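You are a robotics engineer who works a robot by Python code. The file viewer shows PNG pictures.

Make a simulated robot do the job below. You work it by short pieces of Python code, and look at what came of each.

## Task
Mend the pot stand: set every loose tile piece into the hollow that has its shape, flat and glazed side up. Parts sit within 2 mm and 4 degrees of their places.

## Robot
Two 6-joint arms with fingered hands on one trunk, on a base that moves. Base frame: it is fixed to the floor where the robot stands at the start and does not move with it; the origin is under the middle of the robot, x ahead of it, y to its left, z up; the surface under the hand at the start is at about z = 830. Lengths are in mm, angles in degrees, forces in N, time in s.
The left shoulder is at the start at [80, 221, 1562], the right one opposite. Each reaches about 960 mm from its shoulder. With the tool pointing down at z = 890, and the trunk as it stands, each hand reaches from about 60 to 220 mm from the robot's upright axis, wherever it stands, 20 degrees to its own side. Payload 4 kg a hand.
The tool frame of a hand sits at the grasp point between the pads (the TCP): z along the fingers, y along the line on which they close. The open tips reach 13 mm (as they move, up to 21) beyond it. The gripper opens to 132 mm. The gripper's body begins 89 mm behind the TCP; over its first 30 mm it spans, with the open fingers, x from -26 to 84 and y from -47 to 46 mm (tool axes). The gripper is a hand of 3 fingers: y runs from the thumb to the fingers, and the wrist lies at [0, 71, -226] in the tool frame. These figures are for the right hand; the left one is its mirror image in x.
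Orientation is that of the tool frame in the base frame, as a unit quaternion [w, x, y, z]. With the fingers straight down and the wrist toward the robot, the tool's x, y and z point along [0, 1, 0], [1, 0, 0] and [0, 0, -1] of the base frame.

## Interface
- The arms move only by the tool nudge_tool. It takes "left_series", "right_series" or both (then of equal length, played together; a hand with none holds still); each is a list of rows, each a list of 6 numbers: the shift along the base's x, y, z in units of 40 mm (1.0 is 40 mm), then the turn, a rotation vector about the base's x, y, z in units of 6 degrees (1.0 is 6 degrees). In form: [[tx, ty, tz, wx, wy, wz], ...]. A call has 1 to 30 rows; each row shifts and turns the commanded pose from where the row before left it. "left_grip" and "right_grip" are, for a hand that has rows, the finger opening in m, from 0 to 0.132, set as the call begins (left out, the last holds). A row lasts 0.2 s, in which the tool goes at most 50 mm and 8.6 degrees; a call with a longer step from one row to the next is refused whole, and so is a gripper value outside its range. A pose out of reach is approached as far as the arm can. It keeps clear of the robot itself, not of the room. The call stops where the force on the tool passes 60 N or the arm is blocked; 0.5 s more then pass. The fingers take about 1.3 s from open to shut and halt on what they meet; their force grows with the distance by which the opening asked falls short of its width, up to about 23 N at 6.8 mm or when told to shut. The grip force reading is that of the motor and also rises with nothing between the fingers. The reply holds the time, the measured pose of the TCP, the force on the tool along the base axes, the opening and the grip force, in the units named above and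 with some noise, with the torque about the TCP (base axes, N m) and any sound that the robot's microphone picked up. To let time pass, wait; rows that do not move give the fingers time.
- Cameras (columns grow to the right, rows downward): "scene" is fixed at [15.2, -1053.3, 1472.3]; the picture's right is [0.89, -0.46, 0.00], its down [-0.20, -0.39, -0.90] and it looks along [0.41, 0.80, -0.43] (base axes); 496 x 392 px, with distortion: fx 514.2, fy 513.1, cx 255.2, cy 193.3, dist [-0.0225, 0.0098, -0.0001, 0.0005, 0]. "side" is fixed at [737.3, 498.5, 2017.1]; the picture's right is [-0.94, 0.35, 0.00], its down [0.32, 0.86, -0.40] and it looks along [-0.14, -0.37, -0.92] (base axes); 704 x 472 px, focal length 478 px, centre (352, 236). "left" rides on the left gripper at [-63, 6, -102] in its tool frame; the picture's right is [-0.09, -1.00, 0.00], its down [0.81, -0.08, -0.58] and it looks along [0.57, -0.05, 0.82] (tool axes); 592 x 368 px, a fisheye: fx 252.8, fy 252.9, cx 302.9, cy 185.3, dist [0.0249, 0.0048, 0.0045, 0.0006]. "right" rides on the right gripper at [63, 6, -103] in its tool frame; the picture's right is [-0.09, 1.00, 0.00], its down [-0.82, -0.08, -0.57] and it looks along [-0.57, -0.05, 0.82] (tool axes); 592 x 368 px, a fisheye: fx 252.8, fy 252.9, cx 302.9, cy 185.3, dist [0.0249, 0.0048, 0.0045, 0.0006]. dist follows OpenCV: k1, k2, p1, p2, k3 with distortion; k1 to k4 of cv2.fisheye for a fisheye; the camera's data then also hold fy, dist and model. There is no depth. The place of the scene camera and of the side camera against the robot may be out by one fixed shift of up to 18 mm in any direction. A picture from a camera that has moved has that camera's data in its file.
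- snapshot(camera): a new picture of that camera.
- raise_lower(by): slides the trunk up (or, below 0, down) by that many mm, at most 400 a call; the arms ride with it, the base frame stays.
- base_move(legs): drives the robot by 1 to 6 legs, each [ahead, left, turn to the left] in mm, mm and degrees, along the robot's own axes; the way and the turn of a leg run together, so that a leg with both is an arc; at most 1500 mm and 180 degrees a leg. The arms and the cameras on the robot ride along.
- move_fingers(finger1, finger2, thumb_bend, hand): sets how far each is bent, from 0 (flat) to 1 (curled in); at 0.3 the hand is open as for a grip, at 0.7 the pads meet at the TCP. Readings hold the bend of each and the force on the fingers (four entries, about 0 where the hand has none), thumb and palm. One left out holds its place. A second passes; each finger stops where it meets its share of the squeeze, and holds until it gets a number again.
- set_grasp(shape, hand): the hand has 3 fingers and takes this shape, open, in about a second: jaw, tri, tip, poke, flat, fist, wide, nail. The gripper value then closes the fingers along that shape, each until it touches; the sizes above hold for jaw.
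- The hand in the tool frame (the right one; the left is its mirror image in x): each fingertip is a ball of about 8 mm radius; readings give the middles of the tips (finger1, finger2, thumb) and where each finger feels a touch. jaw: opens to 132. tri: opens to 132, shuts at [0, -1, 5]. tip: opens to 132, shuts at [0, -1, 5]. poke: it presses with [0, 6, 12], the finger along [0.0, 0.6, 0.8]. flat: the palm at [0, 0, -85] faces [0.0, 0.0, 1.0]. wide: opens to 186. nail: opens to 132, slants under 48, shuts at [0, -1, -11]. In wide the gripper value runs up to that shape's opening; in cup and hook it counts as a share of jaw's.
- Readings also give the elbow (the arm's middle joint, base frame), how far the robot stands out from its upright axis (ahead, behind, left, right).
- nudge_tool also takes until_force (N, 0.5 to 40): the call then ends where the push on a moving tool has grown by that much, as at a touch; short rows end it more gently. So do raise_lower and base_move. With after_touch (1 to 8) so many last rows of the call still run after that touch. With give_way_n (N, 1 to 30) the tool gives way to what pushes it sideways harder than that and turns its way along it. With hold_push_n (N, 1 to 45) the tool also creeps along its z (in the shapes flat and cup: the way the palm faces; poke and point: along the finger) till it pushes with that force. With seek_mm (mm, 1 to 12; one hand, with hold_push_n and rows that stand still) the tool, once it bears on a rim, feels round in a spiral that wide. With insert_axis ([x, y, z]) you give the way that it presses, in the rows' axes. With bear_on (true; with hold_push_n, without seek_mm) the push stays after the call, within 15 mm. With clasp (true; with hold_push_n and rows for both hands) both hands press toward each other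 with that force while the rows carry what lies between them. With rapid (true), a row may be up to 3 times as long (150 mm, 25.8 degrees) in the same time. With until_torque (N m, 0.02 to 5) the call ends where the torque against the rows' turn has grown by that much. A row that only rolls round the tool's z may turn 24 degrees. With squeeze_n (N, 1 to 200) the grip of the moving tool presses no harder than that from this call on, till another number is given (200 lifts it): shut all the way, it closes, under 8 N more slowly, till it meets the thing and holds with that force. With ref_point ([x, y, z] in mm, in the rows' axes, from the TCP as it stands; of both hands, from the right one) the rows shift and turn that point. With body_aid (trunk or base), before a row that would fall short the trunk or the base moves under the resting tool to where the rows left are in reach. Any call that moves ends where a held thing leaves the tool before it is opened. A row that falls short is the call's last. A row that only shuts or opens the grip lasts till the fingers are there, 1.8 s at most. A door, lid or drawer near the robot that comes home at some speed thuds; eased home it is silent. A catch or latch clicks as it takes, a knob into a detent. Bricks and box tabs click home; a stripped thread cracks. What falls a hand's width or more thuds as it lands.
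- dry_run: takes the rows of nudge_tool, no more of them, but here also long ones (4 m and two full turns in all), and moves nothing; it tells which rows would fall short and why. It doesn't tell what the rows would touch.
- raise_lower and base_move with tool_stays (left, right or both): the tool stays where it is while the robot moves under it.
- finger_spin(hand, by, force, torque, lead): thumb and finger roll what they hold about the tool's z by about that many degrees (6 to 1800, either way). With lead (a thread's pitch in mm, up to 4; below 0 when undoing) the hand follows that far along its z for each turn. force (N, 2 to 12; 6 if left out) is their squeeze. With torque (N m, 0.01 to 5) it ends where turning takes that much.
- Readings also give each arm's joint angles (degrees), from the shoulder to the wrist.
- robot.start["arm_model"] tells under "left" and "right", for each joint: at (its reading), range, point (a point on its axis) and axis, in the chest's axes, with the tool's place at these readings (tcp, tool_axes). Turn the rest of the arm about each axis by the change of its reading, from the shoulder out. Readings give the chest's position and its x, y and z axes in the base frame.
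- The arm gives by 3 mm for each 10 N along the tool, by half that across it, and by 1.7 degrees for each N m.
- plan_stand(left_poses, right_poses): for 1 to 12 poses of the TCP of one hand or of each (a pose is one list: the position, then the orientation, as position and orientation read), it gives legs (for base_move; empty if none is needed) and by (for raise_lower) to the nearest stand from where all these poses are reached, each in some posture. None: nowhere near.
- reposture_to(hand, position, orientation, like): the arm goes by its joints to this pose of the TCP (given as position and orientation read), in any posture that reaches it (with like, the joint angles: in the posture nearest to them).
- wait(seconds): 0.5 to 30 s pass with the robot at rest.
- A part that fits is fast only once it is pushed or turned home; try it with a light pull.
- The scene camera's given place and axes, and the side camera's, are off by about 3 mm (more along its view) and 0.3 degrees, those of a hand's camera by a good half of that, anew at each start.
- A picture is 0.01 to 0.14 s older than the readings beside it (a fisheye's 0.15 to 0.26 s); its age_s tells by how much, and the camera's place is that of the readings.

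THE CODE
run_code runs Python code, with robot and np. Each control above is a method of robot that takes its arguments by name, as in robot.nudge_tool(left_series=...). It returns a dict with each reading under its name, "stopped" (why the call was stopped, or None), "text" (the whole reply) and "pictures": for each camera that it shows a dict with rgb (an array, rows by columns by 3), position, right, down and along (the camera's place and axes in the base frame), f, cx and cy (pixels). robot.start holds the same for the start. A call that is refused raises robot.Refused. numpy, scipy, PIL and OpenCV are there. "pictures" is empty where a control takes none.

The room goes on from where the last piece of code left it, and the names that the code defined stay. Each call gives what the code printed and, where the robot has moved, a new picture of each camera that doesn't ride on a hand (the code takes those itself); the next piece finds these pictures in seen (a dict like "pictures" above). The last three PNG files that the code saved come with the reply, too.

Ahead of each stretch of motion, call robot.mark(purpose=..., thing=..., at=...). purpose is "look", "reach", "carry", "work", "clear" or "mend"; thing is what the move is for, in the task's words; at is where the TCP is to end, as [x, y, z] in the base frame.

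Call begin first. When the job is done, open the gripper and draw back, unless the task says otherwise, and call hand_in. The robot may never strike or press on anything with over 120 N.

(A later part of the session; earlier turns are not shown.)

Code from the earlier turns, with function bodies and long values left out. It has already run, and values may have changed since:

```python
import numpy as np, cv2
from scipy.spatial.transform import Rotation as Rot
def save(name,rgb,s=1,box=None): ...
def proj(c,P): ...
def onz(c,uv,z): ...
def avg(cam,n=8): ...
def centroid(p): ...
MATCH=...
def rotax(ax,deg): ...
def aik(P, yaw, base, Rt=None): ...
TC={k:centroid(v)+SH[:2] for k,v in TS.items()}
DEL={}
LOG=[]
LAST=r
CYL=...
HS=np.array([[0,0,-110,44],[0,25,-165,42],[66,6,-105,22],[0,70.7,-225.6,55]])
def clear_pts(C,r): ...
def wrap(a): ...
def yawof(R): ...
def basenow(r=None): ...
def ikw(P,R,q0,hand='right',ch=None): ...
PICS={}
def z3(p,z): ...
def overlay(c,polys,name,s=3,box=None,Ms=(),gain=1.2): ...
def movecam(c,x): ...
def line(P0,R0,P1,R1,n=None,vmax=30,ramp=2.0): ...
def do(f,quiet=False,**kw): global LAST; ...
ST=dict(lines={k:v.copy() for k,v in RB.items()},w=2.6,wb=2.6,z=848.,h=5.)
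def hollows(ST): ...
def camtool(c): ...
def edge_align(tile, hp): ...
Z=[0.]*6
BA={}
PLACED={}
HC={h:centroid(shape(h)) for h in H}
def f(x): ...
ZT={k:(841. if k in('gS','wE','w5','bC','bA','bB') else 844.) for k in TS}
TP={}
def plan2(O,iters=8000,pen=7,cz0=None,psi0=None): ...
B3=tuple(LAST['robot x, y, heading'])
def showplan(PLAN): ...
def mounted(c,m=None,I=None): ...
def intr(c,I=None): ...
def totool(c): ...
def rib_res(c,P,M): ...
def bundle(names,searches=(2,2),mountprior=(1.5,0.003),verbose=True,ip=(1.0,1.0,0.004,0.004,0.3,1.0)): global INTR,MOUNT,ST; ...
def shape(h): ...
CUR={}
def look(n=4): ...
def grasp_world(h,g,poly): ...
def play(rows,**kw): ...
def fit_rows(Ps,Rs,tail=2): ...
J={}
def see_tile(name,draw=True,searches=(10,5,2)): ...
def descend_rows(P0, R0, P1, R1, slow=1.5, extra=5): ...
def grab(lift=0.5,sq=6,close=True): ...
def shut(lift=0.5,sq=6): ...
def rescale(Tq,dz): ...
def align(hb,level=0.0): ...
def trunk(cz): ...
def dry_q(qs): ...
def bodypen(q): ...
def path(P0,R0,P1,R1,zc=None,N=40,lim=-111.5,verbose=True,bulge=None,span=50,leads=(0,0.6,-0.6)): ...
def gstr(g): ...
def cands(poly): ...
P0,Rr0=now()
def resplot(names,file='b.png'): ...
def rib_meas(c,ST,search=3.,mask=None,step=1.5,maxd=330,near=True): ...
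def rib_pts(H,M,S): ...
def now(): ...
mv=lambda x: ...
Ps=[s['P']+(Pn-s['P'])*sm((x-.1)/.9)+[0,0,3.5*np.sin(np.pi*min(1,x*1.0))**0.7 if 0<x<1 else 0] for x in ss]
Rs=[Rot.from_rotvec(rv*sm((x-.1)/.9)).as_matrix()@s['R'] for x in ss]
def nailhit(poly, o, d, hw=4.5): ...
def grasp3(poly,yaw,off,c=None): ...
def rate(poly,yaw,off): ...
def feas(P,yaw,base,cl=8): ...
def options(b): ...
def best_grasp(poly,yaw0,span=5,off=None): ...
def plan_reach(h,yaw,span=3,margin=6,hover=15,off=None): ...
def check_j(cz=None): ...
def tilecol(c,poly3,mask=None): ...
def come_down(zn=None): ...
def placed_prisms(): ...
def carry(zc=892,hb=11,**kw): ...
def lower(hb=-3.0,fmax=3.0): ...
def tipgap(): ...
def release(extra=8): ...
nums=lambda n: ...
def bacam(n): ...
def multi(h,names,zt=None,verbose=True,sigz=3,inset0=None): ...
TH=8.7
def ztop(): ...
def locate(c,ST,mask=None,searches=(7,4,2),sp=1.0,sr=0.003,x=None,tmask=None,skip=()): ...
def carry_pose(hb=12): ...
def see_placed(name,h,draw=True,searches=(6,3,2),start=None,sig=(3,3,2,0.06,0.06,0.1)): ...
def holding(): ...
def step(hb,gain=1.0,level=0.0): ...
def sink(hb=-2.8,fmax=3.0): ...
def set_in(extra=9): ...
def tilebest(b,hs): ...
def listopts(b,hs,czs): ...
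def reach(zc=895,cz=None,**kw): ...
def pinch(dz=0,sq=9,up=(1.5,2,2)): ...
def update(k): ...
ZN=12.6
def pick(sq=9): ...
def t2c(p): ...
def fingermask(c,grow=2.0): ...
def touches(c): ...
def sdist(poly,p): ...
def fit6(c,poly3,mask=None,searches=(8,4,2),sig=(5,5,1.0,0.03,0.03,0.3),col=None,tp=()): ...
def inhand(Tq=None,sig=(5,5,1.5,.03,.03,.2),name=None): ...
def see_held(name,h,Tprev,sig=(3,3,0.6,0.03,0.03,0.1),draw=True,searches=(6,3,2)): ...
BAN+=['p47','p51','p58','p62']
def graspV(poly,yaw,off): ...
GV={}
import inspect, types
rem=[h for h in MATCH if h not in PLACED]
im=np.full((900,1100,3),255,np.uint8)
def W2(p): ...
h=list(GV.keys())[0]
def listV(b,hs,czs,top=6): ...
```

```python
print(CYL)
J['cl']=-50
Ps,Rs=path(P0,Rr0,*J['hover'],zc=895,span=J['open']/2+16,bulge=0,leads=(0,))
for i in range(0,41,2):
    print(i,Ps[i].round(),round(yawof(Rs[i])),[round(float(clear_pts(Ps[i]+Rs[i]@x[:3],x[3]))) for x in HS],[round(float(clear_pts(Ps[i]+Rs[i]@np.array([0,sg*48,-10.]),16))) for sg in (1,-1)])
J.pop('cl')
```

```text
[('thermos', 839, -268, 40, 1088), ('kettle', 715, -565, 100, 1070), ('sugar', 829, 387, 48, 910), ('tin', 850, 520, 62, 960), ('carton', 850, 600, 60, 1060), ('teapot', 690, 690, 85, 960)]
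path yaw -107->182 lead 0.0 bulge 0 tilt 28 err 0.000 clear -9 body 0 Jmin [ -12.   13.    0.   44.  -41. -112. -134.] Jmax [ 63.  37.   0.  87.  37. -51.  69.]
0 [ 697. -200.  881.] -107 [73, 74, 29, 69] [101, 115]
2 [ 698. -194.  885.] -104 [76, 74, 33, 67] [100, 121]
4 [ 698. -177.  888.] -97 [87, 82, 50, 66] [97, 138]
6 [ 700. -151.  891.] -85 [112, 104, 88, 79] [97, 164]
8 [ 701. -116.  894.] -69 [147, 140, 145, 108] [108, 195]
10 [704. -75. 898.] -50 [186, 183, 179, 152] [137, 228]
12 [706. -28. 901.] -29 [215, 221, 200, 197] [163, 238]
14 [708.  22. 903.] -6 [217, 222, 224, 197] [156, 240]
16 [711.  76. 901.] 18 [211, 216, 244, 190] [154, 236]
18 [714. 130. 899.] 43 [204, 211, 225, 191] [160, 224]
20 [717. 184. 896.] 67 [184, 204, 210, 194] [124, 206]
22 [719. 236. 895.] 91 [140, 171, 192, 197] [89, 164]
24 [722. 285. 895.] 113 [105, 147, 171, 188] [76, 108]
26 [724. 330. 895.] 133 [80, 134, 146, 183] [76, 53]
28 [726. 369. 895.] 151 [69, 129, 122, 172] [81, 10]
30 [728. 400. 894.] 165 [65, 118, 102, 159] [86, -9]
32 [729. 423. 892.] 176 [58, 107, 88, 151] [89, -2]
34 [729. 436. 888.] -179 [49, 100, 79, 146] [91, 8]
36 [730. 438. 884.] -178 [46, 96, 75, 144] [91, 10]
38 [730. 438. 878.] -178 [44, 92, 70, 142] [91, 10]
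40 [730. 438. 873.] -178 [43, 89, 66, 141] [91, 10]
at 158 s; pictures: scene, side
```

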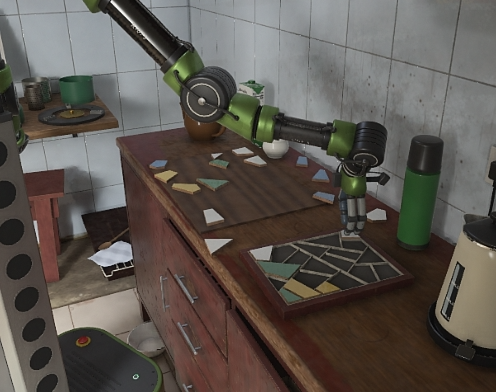

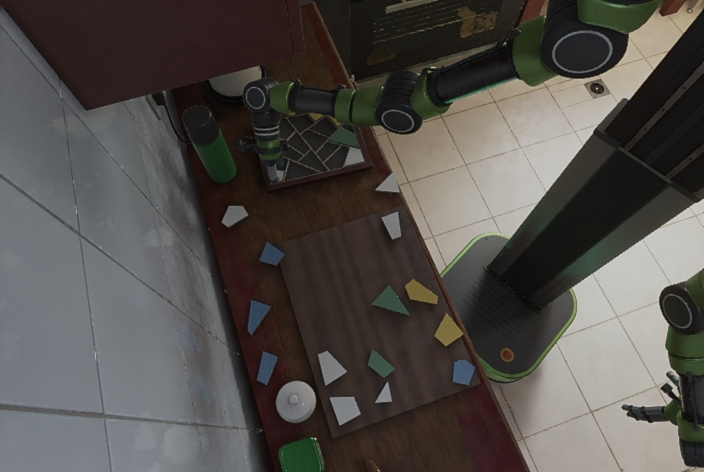

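```python
c=totool(PICS[CUR['pic']])
polys=[]
for y in range(-80,81,20): polys.append((np.array([[0,y,-90.],[0,y,15.]]),(255,0,0)))
for z in range(-90,16,15): polys.append((np.array([[0,-80.,z],[0,80.,z]]),(0,255,255)))
overlay(c,polys,'a.png',2)
print(LAST['right_fingertips'],LAST['right_opening'] if 'right_opening' in LAST else [k for k in LAST])
ps=avg if False else None
S1=np.mean([robot.snapshot(camera='side')['pictures']['side']['rgb'].astype(float) for i in range(4)],0); cs=dict(robot.snapshot(camera='side')['pictures']['side']); cs['rgb']=S1
S2=np.mean([robot.snapshot(camera='scene')['pictures']['scene']['rgb'].astype(float) for i in range(4)],0); cn=dict(robot.snapshot(camera='scene')['pictures']['scene']); cn['rgb']=S2
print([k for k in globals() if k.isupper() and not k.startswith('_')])
a=np.linspace(0,2*np.pi,24,endpoint=False)
ring=lambda x,y,r,z:np.c_[x+r*np.cos(a),y+r*np.sin(a),z+0*a]
overlay(cs,[ring(829,387,48,870),ring(829,387,10,910),z3(TP['wA'],845)],'b.png',6,(250,350,420,470))
overlay(cn,[ring(829,387,48,870),ring(829,387,10,910),z3(TP['wA'],845)],'c.png',7,(200,100,330,190))
```

```text
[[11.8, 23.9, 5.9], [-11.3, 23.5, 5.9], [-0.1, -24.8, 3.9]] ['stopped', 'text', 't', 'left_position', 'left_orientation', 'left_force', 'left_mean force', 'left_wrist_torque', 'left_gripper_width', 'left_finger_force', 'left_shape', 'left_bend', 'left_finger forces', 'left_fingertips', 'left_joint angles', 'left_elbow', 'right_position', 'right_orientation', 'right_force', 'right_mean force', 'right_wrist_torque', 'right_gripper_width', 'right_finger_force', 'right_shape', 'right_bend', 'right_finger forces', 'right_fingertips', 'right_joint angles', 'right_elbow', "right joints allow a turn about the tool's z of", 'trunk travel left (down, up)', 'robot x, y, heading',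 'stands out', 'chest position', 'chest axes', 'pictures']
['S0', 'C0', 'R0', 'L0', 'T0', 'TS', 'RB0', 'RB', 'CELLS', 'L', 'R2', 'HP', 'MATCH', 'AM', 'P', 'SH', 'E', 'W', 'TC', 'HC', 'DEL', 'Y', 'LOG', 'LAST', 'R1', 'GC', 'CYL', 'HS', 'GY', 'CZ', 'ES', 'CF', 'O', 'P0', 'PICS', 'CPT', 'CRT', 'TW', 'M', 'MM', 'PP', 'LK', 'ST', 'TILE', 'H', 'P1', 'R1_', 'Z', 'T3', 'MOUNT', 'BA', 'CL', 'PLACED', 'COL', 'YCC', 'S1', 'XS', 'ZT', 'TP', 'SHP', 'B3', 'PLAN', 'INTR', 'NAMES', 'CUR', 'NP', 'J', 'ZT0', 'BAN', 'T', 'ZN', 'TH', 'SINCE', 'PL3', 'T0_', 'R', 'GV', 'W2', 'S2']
at 158 s; pictures: a.png, b.png, c.png
```

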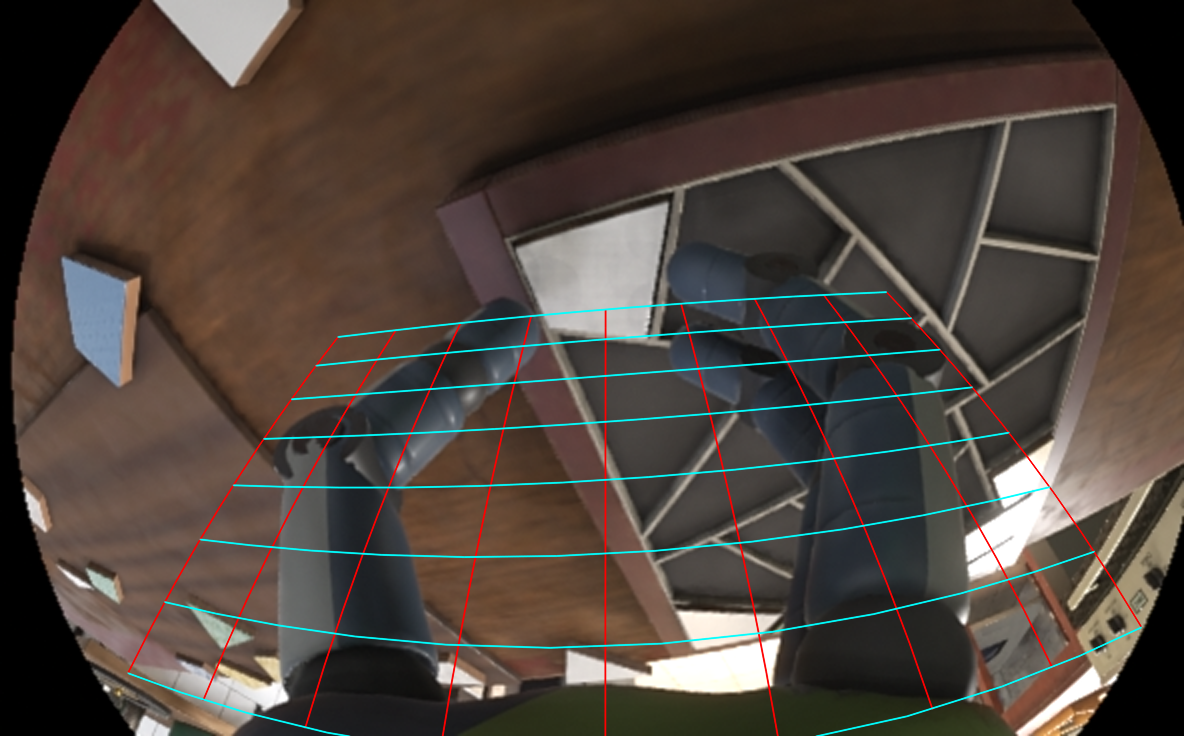

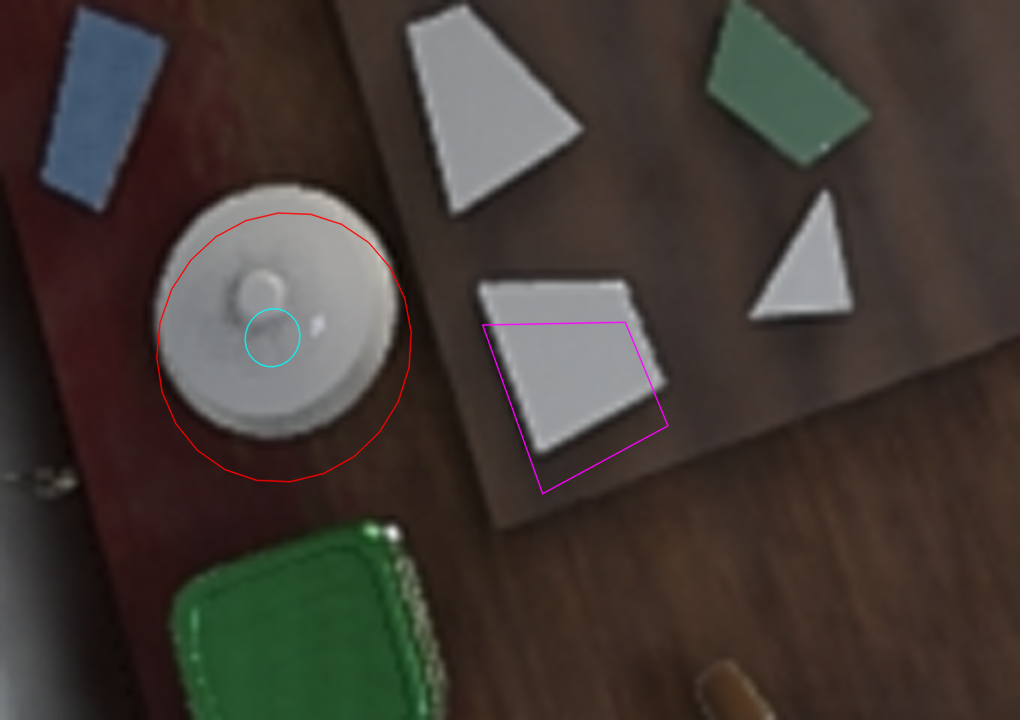

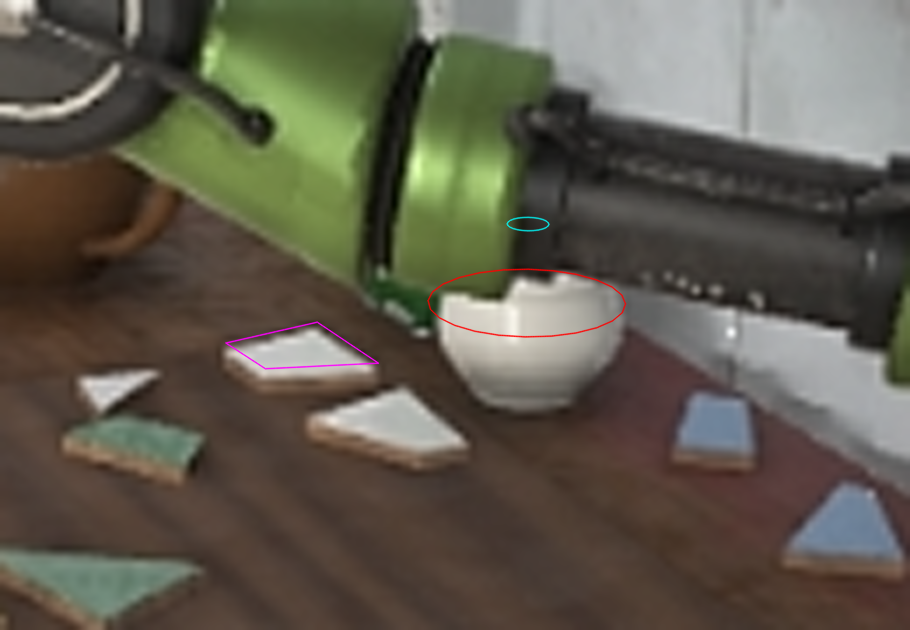

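```python
srcs={}
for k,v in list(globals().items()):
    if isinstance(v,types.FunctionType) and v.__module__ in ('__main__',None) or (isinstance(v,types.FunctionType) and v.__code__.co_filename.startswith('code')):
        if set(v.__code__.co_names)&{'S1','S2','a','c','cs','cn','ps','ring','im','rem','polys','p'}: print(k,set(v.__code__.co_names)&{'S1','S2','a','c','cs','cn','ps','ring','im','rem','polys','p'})
CYL[2]=('sugar',829,387,45,895); CYL.append(('knob',829,387,13,915))
HS=np.r_[HS[:4],[[0,-61,-35,11],[12,61,-35,11],[-12,61,-35,11]]]
src=inspect.getsource(path)
src=src.replace("leads=(0,0.6,-0.6)):","leads=(0,0.6,-0.6),v0=(0,0),v1=(0,0)):")
src=src.replace("*bd; Rs=Rs0","*bd+np.outer(3*up*(1-up)**2,[*v0,0])+np.outer(3*up**2*(1-up),[*v1,0]); Rs=Rs0")
src=src.replace("np.array([0,sg*span,-10.]),16)","np.array([0,sg*(span-8),0.]),10)")
PATHSRC=src; exec(src)
P0,Rr0=now(); Ps,Rs=path(P0,Rr0,*J['hover'],zc=900,span=J['open']/2+16,verbose=2,v1=(-130,40)); print(len(fit_rows(Ps,Rs)))
def clr(Ps,Rs,span):
    for i in range(0,len(Ps),2):
        print(i,Ps[i].round(),round(yawof(Rs[i])),[round(float(clear_pts(Ps[i]+Rs[i]@x[:3],x[3]))) for x in HS],[round(float(clear_pts(Ps[i]+Rs[i]@np.array([0,sg*(span-8),0.]),10))) for sg in (1,-1)])
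clr(Ps,Rs,48)
```

```text
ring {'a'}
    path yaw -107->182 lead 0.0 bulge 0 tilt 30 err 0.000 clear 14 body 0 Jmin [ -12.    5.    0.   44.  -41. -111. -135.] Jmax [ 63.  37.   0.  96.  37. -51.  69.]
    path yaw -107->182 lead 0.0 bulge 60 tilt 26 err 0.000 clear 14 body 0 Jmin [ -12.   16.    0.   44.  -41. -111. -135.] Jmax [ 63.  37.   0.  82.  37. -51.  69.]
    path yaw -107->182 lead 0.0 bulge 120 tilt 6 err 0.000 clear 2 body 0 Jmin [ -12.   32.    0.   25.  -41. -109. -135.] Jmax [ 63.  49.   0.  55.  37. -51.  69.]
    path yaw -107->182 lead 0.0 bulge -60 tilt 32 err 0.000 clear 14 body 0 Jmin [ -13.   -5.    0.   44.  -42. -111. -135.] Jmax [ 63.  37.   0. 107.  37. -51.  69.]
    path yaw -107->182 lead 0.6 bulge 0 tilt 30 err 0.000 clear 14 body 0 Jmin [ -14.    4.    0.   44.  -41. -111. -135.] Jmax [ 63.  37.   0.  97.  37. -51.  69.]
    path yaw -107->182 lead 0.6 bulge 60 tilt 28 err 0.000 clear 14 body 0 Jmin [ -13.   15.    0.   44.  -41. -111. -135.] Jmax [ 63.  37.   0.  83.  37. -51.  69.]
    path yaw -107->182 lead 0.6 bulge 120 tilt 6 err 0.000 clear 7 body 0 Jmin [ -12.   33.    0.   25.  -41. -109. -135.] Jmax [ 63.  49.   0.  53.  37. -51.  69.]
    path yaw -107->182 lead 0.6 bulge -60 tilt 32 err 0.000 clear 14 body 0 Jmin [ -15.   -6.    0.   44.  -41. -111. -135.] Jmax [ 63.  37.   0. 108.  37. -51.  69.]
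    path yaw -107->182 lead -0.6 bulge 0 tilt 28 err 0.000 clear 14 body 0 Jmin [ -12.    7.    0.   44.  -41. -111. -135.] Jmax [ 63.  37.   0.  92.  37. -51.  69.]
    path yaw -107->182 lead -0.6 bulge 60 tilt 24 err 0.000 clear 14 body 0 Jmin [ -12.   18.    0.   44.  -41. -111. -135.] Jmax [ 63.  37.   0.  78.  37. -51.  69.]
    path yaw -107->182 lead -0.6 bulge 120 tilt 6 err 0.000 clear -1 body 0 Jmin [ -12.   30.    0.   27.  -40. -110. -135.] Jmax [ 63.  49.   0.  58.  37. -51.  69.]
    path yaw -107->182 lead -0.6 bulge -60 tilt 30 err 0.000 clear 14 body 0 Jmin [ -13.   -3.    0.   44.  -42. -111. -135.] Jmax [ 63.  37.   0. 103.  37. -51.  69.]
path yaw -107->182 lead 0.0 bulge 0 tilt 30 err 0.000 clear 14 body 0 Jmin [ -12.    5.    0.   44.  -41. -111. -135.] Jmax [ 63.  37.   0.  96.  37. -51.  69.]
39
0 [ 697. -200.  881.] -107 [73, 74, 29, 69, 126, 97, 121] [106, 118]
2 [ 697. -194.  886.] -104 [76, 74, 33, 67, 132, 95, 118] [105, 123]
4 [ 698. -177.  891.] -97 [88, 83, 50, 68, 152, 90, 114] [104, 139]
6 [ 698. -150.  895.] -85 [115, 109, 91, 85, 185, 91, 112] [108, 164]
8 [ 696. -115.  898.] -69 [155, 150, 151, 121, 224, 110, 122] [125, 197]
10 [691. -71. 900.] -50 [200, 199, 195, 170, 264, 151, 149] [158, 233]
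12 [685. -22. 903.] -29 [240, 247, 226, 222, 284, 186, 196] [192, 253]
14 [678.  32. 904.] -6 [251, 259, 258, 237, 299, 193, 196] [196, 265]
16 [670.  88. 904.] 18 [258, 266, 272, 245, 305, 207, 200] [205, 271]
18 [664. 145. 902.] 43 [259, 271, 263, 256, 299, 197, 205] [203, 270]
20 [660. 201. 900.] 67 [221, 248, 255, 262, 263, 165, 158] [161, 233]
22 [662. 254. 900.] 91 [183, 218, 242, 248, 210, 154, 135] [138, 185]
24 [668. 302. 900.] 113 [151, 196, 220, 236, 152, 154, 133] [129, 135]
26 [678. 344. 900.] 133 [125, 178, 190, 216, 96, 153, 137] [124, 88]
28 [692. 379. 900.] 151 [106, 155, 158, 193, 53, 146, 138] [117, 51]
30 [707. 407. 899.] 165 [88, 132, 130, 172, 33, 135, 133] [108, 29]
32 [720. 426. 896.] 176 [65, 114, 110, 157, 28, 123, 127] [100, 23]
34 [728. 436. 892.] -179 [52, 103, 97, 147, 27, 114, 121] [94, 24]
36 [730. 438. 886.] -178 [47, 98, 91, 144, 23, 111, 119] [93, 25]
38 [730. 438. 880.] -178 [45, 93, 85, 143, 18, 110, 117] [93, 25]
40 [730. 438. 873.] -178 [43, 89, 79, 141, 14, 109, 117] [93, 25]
at 158 s; pictures: scene, side
```

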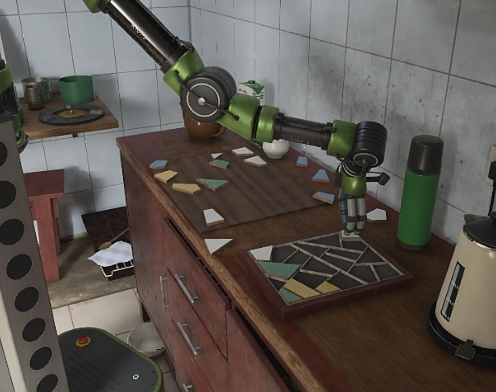

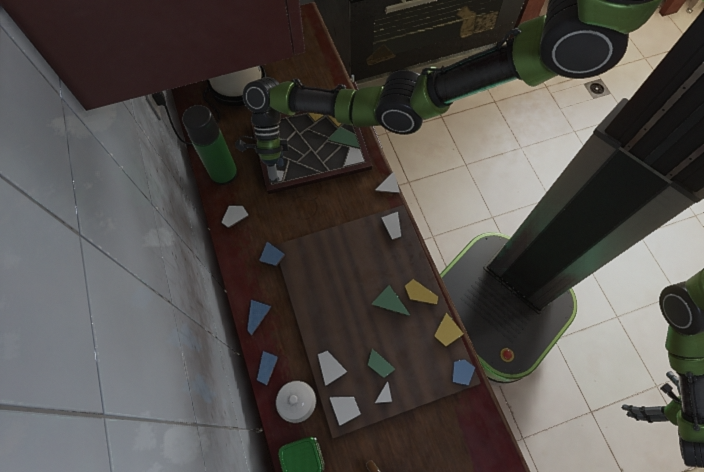

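```python
c=mounted(PICS[CUR['pic']]); c=bacam(CUR['pic']) if CUR['pic'] in BAN else movecam(c,BA[CUR['pic']]['x'])
q=z3(TP['bC'],ZT['bC']); print(q.round(1))
uv=proj(c,q.mean(0)); print(uv)
overlay(c,[(q,(0,255,255)),(q-[0,0,TH],(255,0,0))],'a.png',8,(10,110,130,215),gain=1.6)
uv=proj(cn,q.mean(0)); x0,y0=int(uv[0]-30),int(uv[1]-20)
overlay(cn,[],'b.png',14,(x0,y0,x0+60,y0+45),gain=1.5)
```

```text
[[780.5  46.4 838.7]
 [750.1  25.2 838.7]
 [785.2 -24.9 838.7]
 [817.9  17.6 838.7]]
[ 47.97168732 152.56997913]
at 158 s; pictures: a.png, b.png
```

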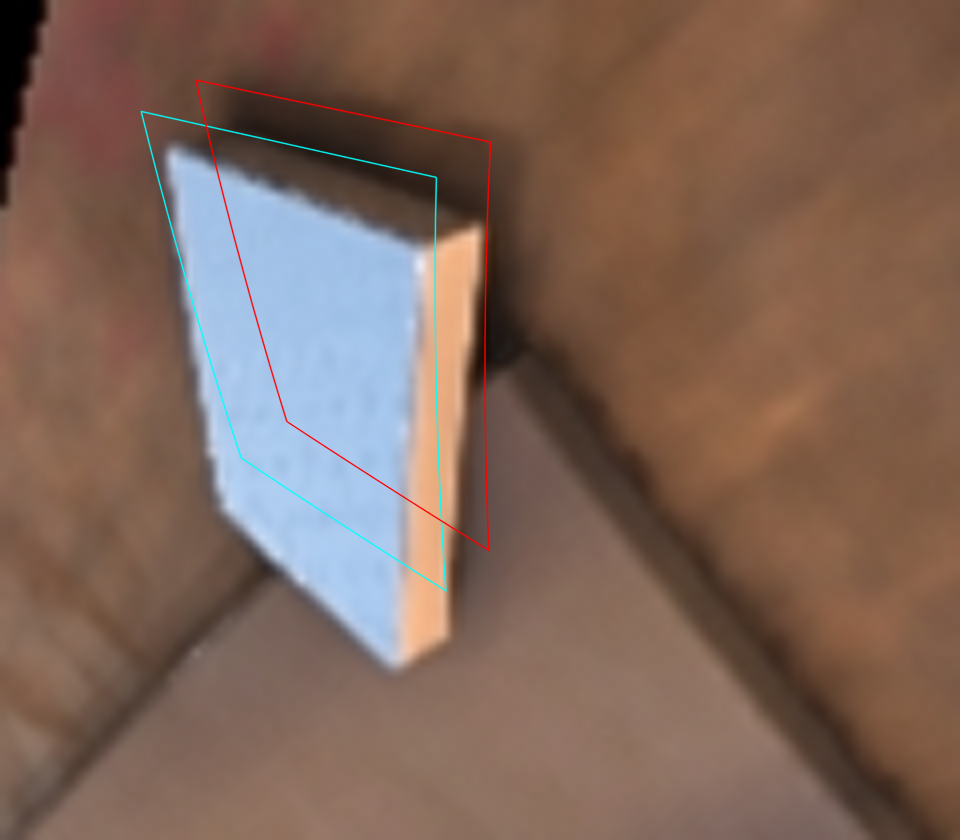

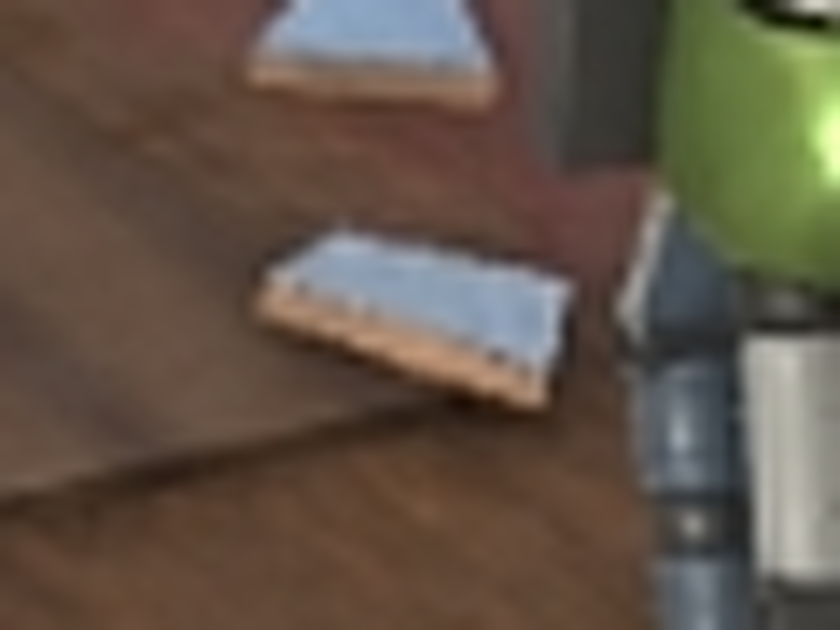

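```python
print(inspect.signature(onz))
px=lambda x,y:np.array([10+(x+.5)/8-.5,110+(y+.5)/8-.5])
A=onz(c,px(510,368),836.3); B=onz(c,px(30,828),836.3); C=onz(c,px(860,838),836.3); print(A,B,C)
e=(B-A)/np.linalg.norm(B-A); out=np.array([e[1],-e[0],0]); d=(q-A)@out; print(d)
tl=np.degrees(np.arcsin(6.3/d.max())); print(tl)
Rt=rotax(e,tl); 
qb=z3(TP['bC'],836.3); q1=(qb+[0,0,TH]-A)@Rt.T+A; print(q1.round(1))
q2,x,M,res=fit6(c,q1,None,searches=(12,6,3,2),sig=(8,8,1.5,.02,.03,.1)); print(x[:3],np.degrees(x[3:]),q2.round(1),1.48*np.median(abs(res)))
overlay(c,[(q1,(0,255,255)),(q2,(255,0,0))],'a.png',8,(10,110,130,215),gain=1.6,Ms=[M])
```

```text
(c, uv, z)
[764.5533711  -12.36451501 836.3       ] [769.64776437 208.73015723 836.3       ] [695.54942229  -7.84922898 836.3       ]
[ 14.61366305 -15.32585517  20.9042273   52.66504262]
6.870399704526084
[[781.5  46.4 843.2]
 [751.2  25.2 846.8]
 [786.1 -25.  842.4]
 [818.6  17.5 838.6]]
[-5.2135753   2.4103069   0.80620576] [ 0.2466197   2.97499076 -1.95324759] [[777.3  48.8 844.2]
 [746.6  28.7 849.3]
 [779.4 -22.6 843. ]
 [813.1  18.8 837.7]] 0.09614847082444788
at 158 s; pictures: a.png
```

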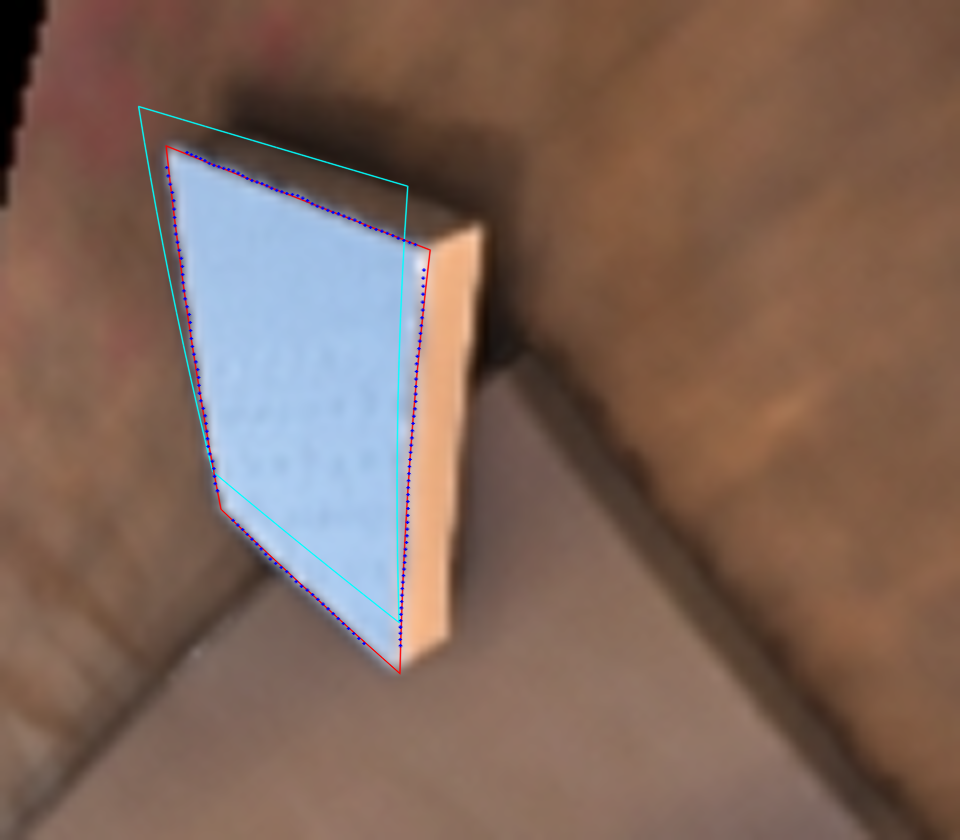

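```python
def normal(q):
    n=np.linalg.svd(q-q.mean(0))[2][2]; return n*np.sign(n[2])
def grasp3d(h,g,q,zn):
    n=normal(q); ax=np.cross([0,0,1.],n); Rt=Rot.from_rotvec(ax/max(np.linalg.norm(ax),1e-9)*np.arccos(min(1,n[2]))).as_matrix(); cen=q.mean(0)
    fl=(q-cen)@Rt; xy,R=grasp_world(h,g,fl[:,:2]); return cen+Rt@np.r_[xy,zn],Rt@R
def see_tile(name,draw=True,searches=(10,5,2)):
    k=J['k']; c=mounted(PICS[name]); fm=fingermask(c,1); tl='q0' in J
    q,x,M,res=fit6(c,J['q0'] if tl else z3(TP[k],ZT[k]),fm,searches=searches,sig=(8,8,1.5,.015,.025,.2) if tl else (8,8,1.5,.004,.004,.2))
    print('tile',k,'d',x[:3].round(1),'rot',np.degrees(x[3:]).round(1),np.bincount(M[:,0].astype(int),minlength=len(q)),'mad %.2f'%(1.48*np.median(abs(res))))
    Pt,Rt=camtool(c); J['Tq']=(q-Pt)@Rt; J['q']=q; TP[k]=q[:,:2]
    if draw:
        uv=proj(c,q.mean(0)); x0=int(np.clip(uv[0]-140,0,312)); y0=int(np.clip(uv[1]-105,0,168)); overlay(c,[(q,(0,255,255))],'a.png',3,(x0,y0,x0+280,y0+200),Ms=[M])
    return q,1.48*np.median(abs(res))
def come_down(zn=None):
    zn=ZN if zn is None else zn; q=J['q'] if 'q0' in J else z3(J['q'][:,:2],J['q'][:,2].mean())
    P1,R=grasp3d(J['h'],J['g'],q,zn); P0,Rr0=now()
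    rows=np.r_[line(P0,Rr0,P1,R,n=3,ramp=1.0),[Z,Z]]; d=rows[:3,:3].sum(0); al=(d@R[:,2])*R[:,2]
    rows[:3,:3]=np.outer(rows[:3,2]/rows[:3,2].sum(),al)+np.outer([.55,.45,0],d-al)
    r=do(robot.nudge_tool,quiet=True,right_series=rows.tolist())
    c=totool(PICS[look()]); Tq=(J['q']-P1)@R
    Tq,x,M,res=fit6(c,Tq,fingermask(c,1),sig=(4,4,2,.006,.006,.1)); print('down d',x[:3].round(1),np.degrees(x[3:]).round(1),'z %.2f'%Tq[:,2].mean(),np.bincount(M[:,0].astype(int)),'mad %.2f'%(1.48*np.median(abs(res))),'ff',LAST['right_finger forces'],'z read',LAST['right_position'][2]); J['Tq']=Tq
    return x
TP['bC']=q2[:,:2]; update('bC'); ZT['bC']=843.5
plan_reach(10,165,span=6); J['q0']=q2.copy()
J['hover']=grasp3d(10,J['g'],q2,ZN+16); check_j(); print(J['hover'][0].round(1),yawof(J['hover'][1]))
P0,Rr0=now(); Ps,Rs=path(P0,Rr0,*J['hover'],zc=895,span=J['open']/2+16,verbose=2); print(len(fit_rows(Ps,Rs)))
print(ikw(*J['hover'],np.array(LAST['right_joint angles'])))
```

```text
bC [779.5  16.6] -55.0
bC yaw 167.0 off -1.0 w 47.6 ang 9 worst 9 ds 3.9 com 2.9 nang [9. 9. 8.] edges [1, 1, 3] cost 11
  hover True [ 38.  26.   0.  61.  35. -65. 117.] clear 73 body 0
  pick True [ 38.  26.   0.  57.  36. -63. 115.] clear 73 body 0
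  over True [ 72.  37.   0.  44.  28. -49. 134.] clear 33 body 0
  place True [ 72.  39.   0.  38.  29. -46. 132.] clear 33 body 0
[783.3  16.6 871.8] -137.8924135070616
    path yaw -107->-138 lead 0.0 bulge 0 tilt 0 err 0.000 clear 29 body 0 Jmin [ 38.  31.   0.  44.  32. -96.  69.] Jmax [ 63.  37.   0.  58.  38. -69. 122.]
path yaw -107->-138 lead 0.0 bulge 0 tilt 0 err 0.000 clear 29 body 0 Jmin [ 38.  31.   0.  44.  32. -96.  69.] Jmax [ 63.  37.   0.  58.  38. -69. 122.]
10
(array([ 37.72651359,  34.27751902,   0.        ,  47.96405641,
        32.19491915, -69.37521659, 120.43484339]), np.float64(4.4759676918938576e-07))
at 158 s; pictures: scene, side
```

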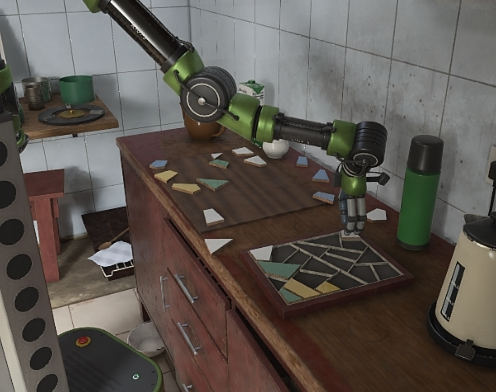

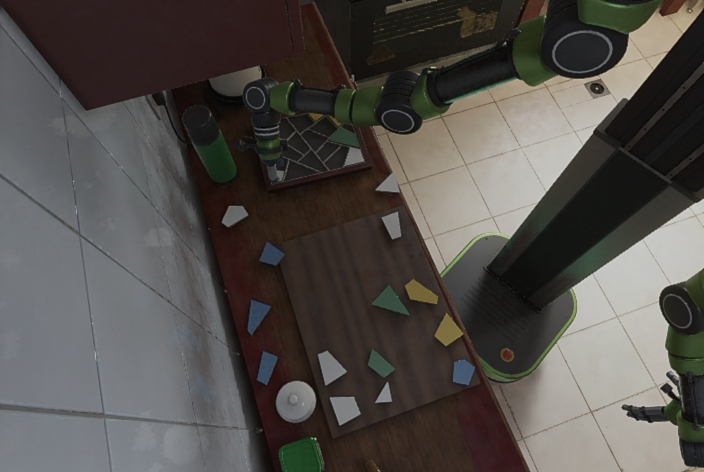

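```python
q,mad=reach(zc=893); print(q.round(1), np.degrees(normal(q)[:2]).round(1))
```

```text
path yaw -107->-138 lead 0.0 bulge 0 tilt 0 err 0.000 clear 29 body 0 Jmin [ 38.  31.   0.  44.  32. -96.  69.] Jmax [ 63.  37.   0.  57.  38. -69. 122.]
t 161.1 stop None p [785.1, 17.6, 870.3] q [0.031, 0.91, -0.406, -0.08] F [-0.7, 0.4, -0.3] w 59.8 gf 0.0
  tips [[11.8, 38.0, 5.1], [-12.2, 37.4, 5.1], [-0.5, -38.4, 4.4]] ff [0.1, 0.0, 0.0, 0.0, 0.1, 0.0] touch None chest 1475.7
tile bC d [ 2.  -0.3 -1.9] rot [0.1 0.4 0.1] [15 41 48 42] mad 0.12
[[779.3  48.6 842.4]
 [748.7  28.4 847.7]
 [781.6 -22.8 841.1]
 [815.1  18.6 835.6]] [10.1 -0.7]
at 161 s; pictures: scene, side, a.png
```

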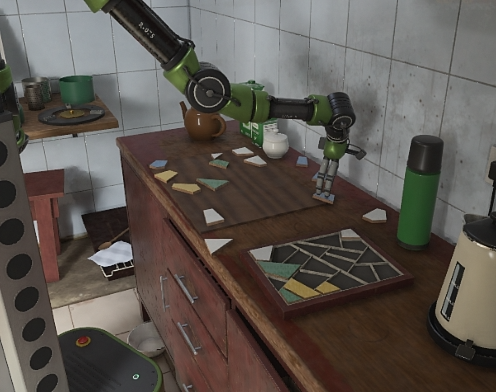

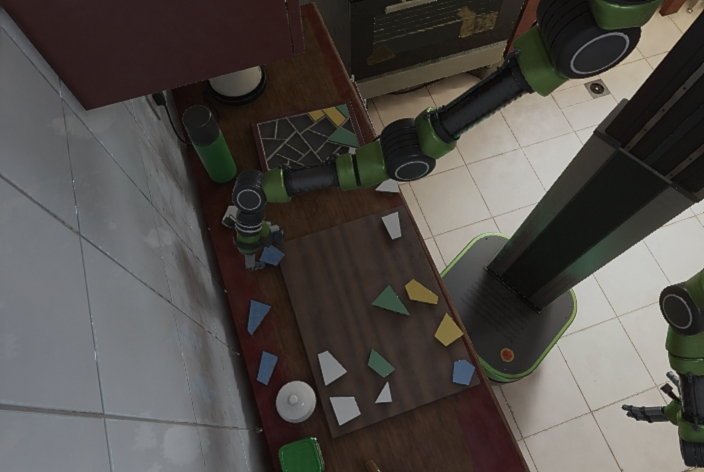

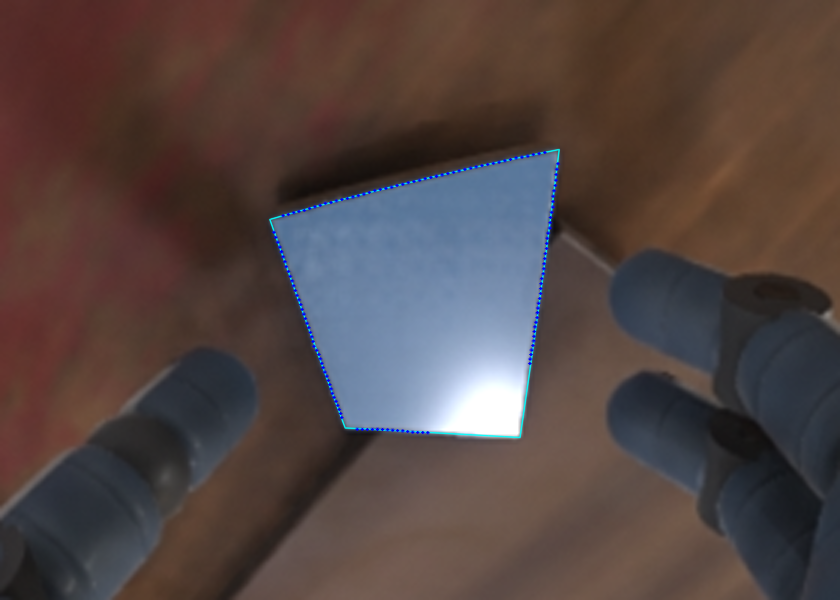

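```python
pick(sq=8)
```

```text
down d [-2.   0.7  0.2] [ 0.  -0.2 -0.1] z 12.80 [16 34 48 42] mad 0.14 ff [0.0, 0.0, 0.0, 0.0, 0.1, 0.0] z read 854.4
t 164.7 stop None p [783.8, 16.0, 859.2] q [0.031, 0.91, -0.406, -0.08] F [-0.4, -0.3, -0.2] w 32.4 gf 8.0
  tips [[11.7, 23.8, 5.6], [-12.4, 21.2, 5.0], [-0.8, -23.9, 2.3]] ff [2.2, 1.8, 0.0, 0.0, 3.9, 0.1] touch [[15.0, 23.1, 12.9], [-7.4, 19.8, 13.3], [3.9, -25.6, 12.3]] chest 1475.6
held d [ 0.5 -1.5  1.4] [ 0.   0.4 -0.7] top z under tips [14.9 15.  14.9] [16  3 46  6] mad 0.09 touch off [-0.1 -0.2  0.4]
holding True
at 165 s; pictures: scene, side, c.png
```

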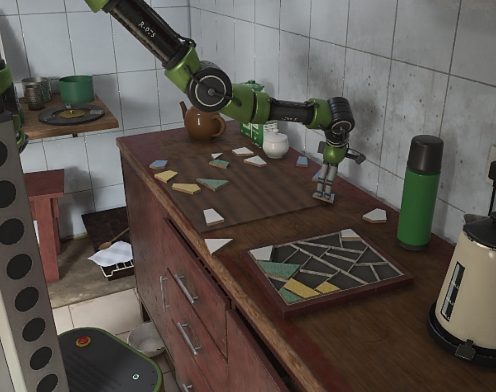

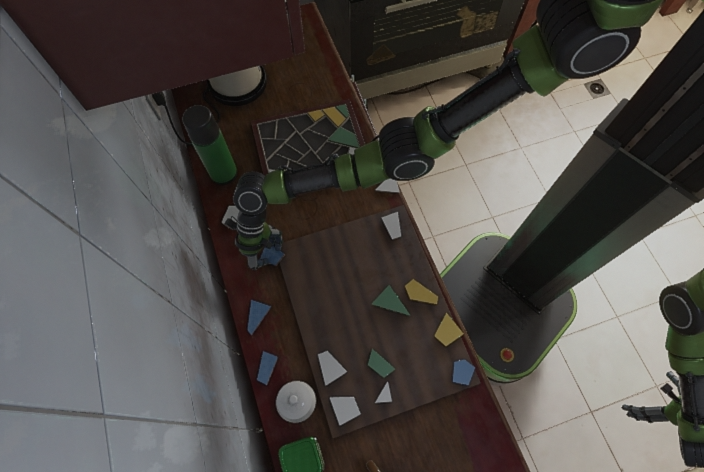

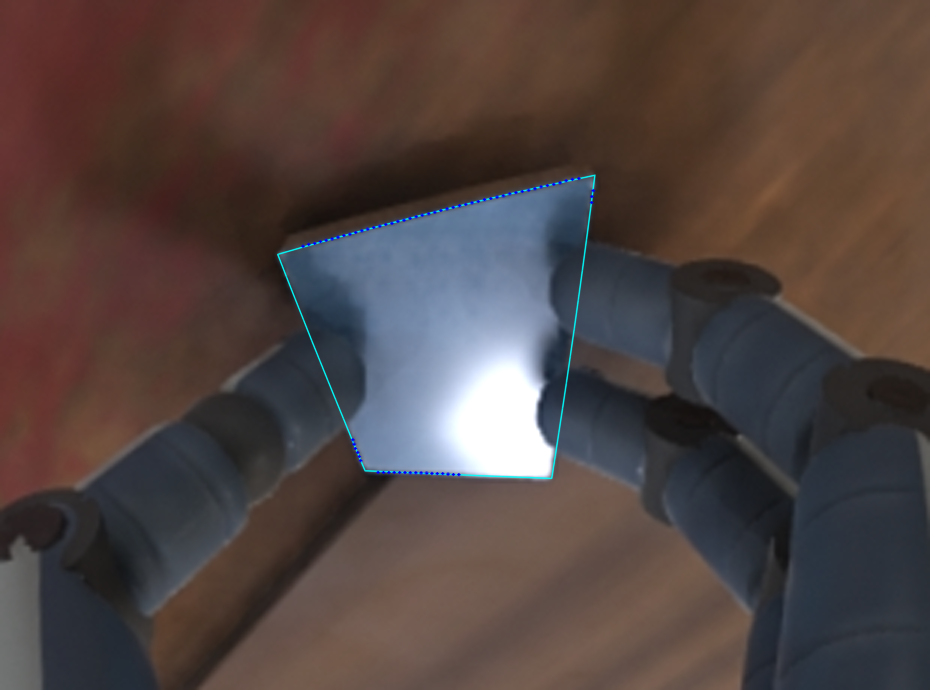

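```python
J['usetouch']=True; carry(zc=895)
```

```text
path yaw -138->-194 lead 0.0 bulge -60 tilt 0 err 0.000 clear 33 body 0 Jmin [ 38.  17.   0.  44.  26. -75. 119.] Jmax [ 72.  37.   0.  78.  33. -50. 137.]
t 168.6 stop None p [680.0, -358.1, 884.4] q [0.001, -0.616, 0.788, 0.0] F [0.6, -0.1, -0.4] w 32.2 gf 7.9
  tips [[11.7, 23.8, 5.6], [-12.4, 21.2, 5.0], [0.6, -24.4, 2.5]] ff [2.3, 1.6, 0.0, 0.1, 3.7, 0.0] touch [[15.9, 23.4, 13.3], [-8.0, 20.2, 12.6], [5.7, -24.7, 13.1]] chest 1473.8
p66 in hand d [ 0.34  0.25 -0.  ] [ 0.  -0.3  0. ] [31  8 48 18] mad 0.07 ztool 14.9 | cam [ 0.4  0.5 -1.2] 613 279 mad 0.20
   need [-0.27 -2.32] dyaw -0.17 tilt [-0.1 -0.4] hb [11.  11.1 10.6 10.7] gaps [-0.9  0.4  3.6  1. ] tcp [ 680.1 -355.9  884.9] ff [2.3 1.6 3.7]
at 169 s; pictures: scene, side, a.png
```

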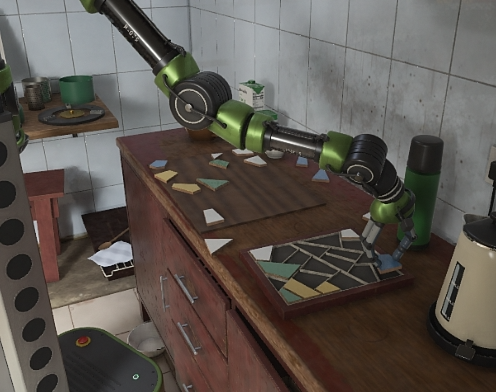

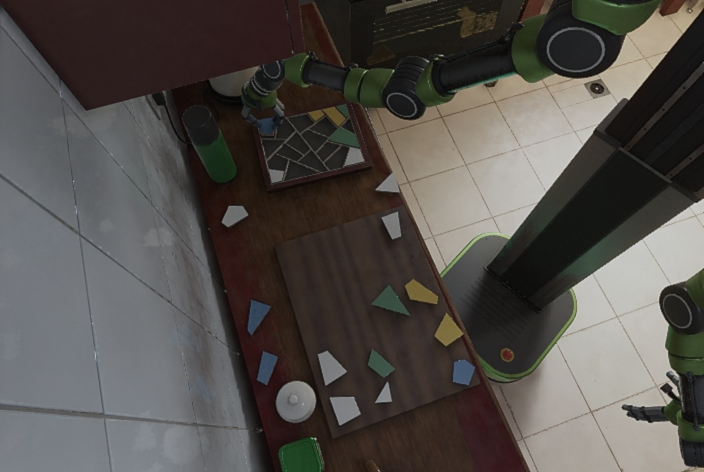

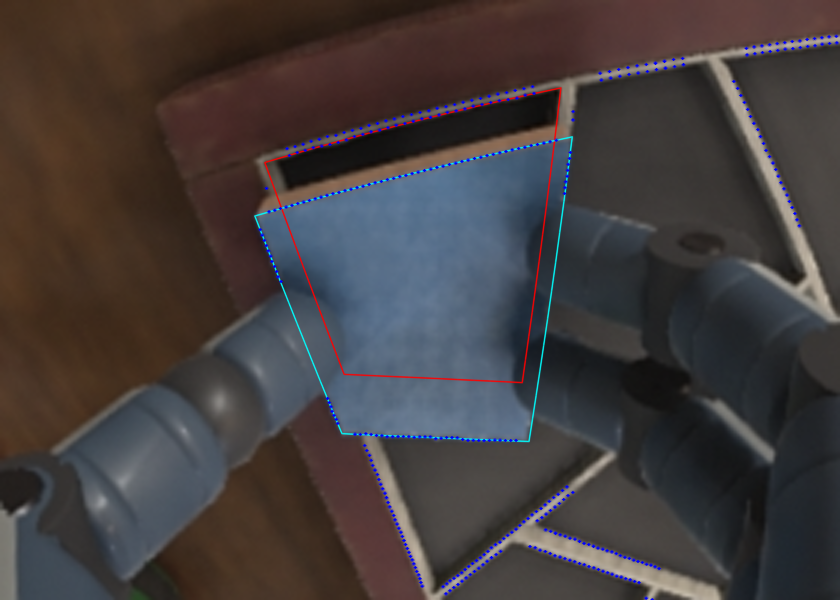

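```python
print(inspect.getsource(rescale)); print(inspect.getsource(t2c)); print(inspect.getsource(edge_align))
for kw,r in LOG:
    t=r.get('right_touch')
    if t and all(x is not None for x in t) and 'squeeze_n' in kw: print(r['t'],np.array(r['right_fingertips'])[:,2],np.array(t)[:,2],r['right_gripper_width'])
```

```text
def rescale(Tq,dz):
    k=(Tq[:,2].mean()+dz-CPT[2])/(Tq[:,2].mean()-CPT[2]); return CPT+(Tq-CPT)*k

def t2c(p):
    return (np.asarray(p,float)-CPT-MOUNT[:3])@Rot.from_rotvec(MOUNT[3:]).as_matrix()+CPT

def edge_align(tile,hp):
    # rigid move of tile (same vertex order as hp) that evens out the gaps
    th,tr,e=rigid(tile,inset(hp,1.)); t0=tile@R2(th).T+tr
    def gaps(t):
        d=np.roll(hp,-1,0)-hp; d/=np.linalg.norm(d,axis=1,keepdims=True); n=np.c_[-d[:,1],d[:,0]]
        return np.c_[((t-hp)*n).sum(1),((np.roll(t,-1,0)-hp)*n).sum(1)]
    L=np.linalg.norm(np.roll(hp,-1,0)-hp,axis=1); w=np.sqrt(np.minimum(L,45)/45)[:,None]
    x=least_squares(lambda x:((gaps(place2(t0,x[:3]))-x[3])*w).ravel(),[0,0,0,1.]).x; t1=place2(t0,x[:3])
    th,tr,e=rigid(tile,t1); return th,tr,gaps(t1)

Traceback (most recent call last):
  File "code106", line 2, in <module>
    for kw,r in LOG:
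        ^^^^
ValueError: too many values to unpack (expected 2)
at 169 s; pictures: none, as the robot has not moved
```

```python
J['Tq']=rescale(J['Tq'],-1.2)
J['s']=see_held(CUR['pic'],J['h'],J['Tq'],sig=(1,1,0.2,0.006,0.006,0.03),searches=(4,2)); J['Tq']=J['s']['Tq']
set_in()
```

```text
p66 in hand d [-0.  0.  0.] [ 0. -0. -0.] [31  8 47 18] mad 0.07 ztool 13.7 | cam [ 0.5  0.5 -1.2] 611 279 mad 0.20
   need [-0.04 -1.7 ] dyaw -0.17 tilt [-0.1 -0.4] hb [12.2 12.3 11.8 11.9] gaps [0.  0.7 3.2 1.4] tcp [ 680.1 -355.9  884.9] ff [2.3 1.6 3.7]
p67 in hand d [-0.04 -0.07  0.04] [-0. -0. -0.] [31  8 47 18] mad 0.10 ztool 13.8 | cam [ 0.5  0.2 -1.5] 628 272 mad 0.17
   need [ 0.36 -0.6 ] dyaw -0.18 tilt [-0.1 -0.4] hb [3.1 3.1 2.7 2.7] gaps [1.2 0.7 2.1 1.7] tcp [ 679.6 -357.   875.8] ff [2.1 1.6 3.7]
   cmd [-0.03 -1.7  -9.83  0.    0.   -0.17] got [-0.49 -1.12 -9.11]
p68 in hand d [-0.    0.03  0.01] [ 0. -0. -0.] [31  8 47 18] mad 0.08 ztool 13.8 | cam [-0.4  1.6  0.8] 629 269 mad 0.18
   need [ 0.04 -0.75] dyaw -0.19 tilt [-0.1 -0.5] hb [2.4 2.4 1.9 2. ] gaps [0.9 0.9 2.3 1.4] tcp [ 680.  -356.9  875.1] ff [2.2 1.7 3.7]
   cmd [ 0.27 -0.45 -0.5   0.   -0.   -0.13] got [ 0.36  0.12 -0.7 ]
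p69 in hand d [-0.04 -0.1   0.07] [ 0.1 -0.1  0.1] [31  8 47 18] mad 0.07 ztool 13.8 | cam [-0.8  1.2 -0.4] 582 264 mad 0.20
   need [ 0.39 -0.3 ] dyaw -0.07 tilt [-0.2 -0.5] hb [-2.3 -2.3 -2.8 -2.7] gaps [1.5 0.9 1.9 1.8] tcp [ 679.6 -357.4  870.4] ff [2.2 1.7 3.7]
   sunk got [-0.45 -0.48 -4.64]
t 174.2 stop None p [679.8, -358.0, 880.0] q [0.001, -0.616, 0.788, 0.001] F [-0.4, -0.4, 1.1] w 40.1 gf 0.1
  tips [[11.9, 27.7, 4.5], [-12.3, 27.8, 4.4], [0.3, -28.8, 3.7]] ff [0.1, 0.0, 0.0, 0.0, 0.0, 0.0] touch None chest 1473.8
p70 H10 free: d [-0.74 -0.36 -0.31] [0.1 0.2 0.6] res 0.07 | flat: d [-0.83 -0.47] yaw 0.5 res 0.12 [31 48 47 41] | ribs 643 269 mad 0.21
at 174 s; pictures: scene, side, a.png, b.png
```

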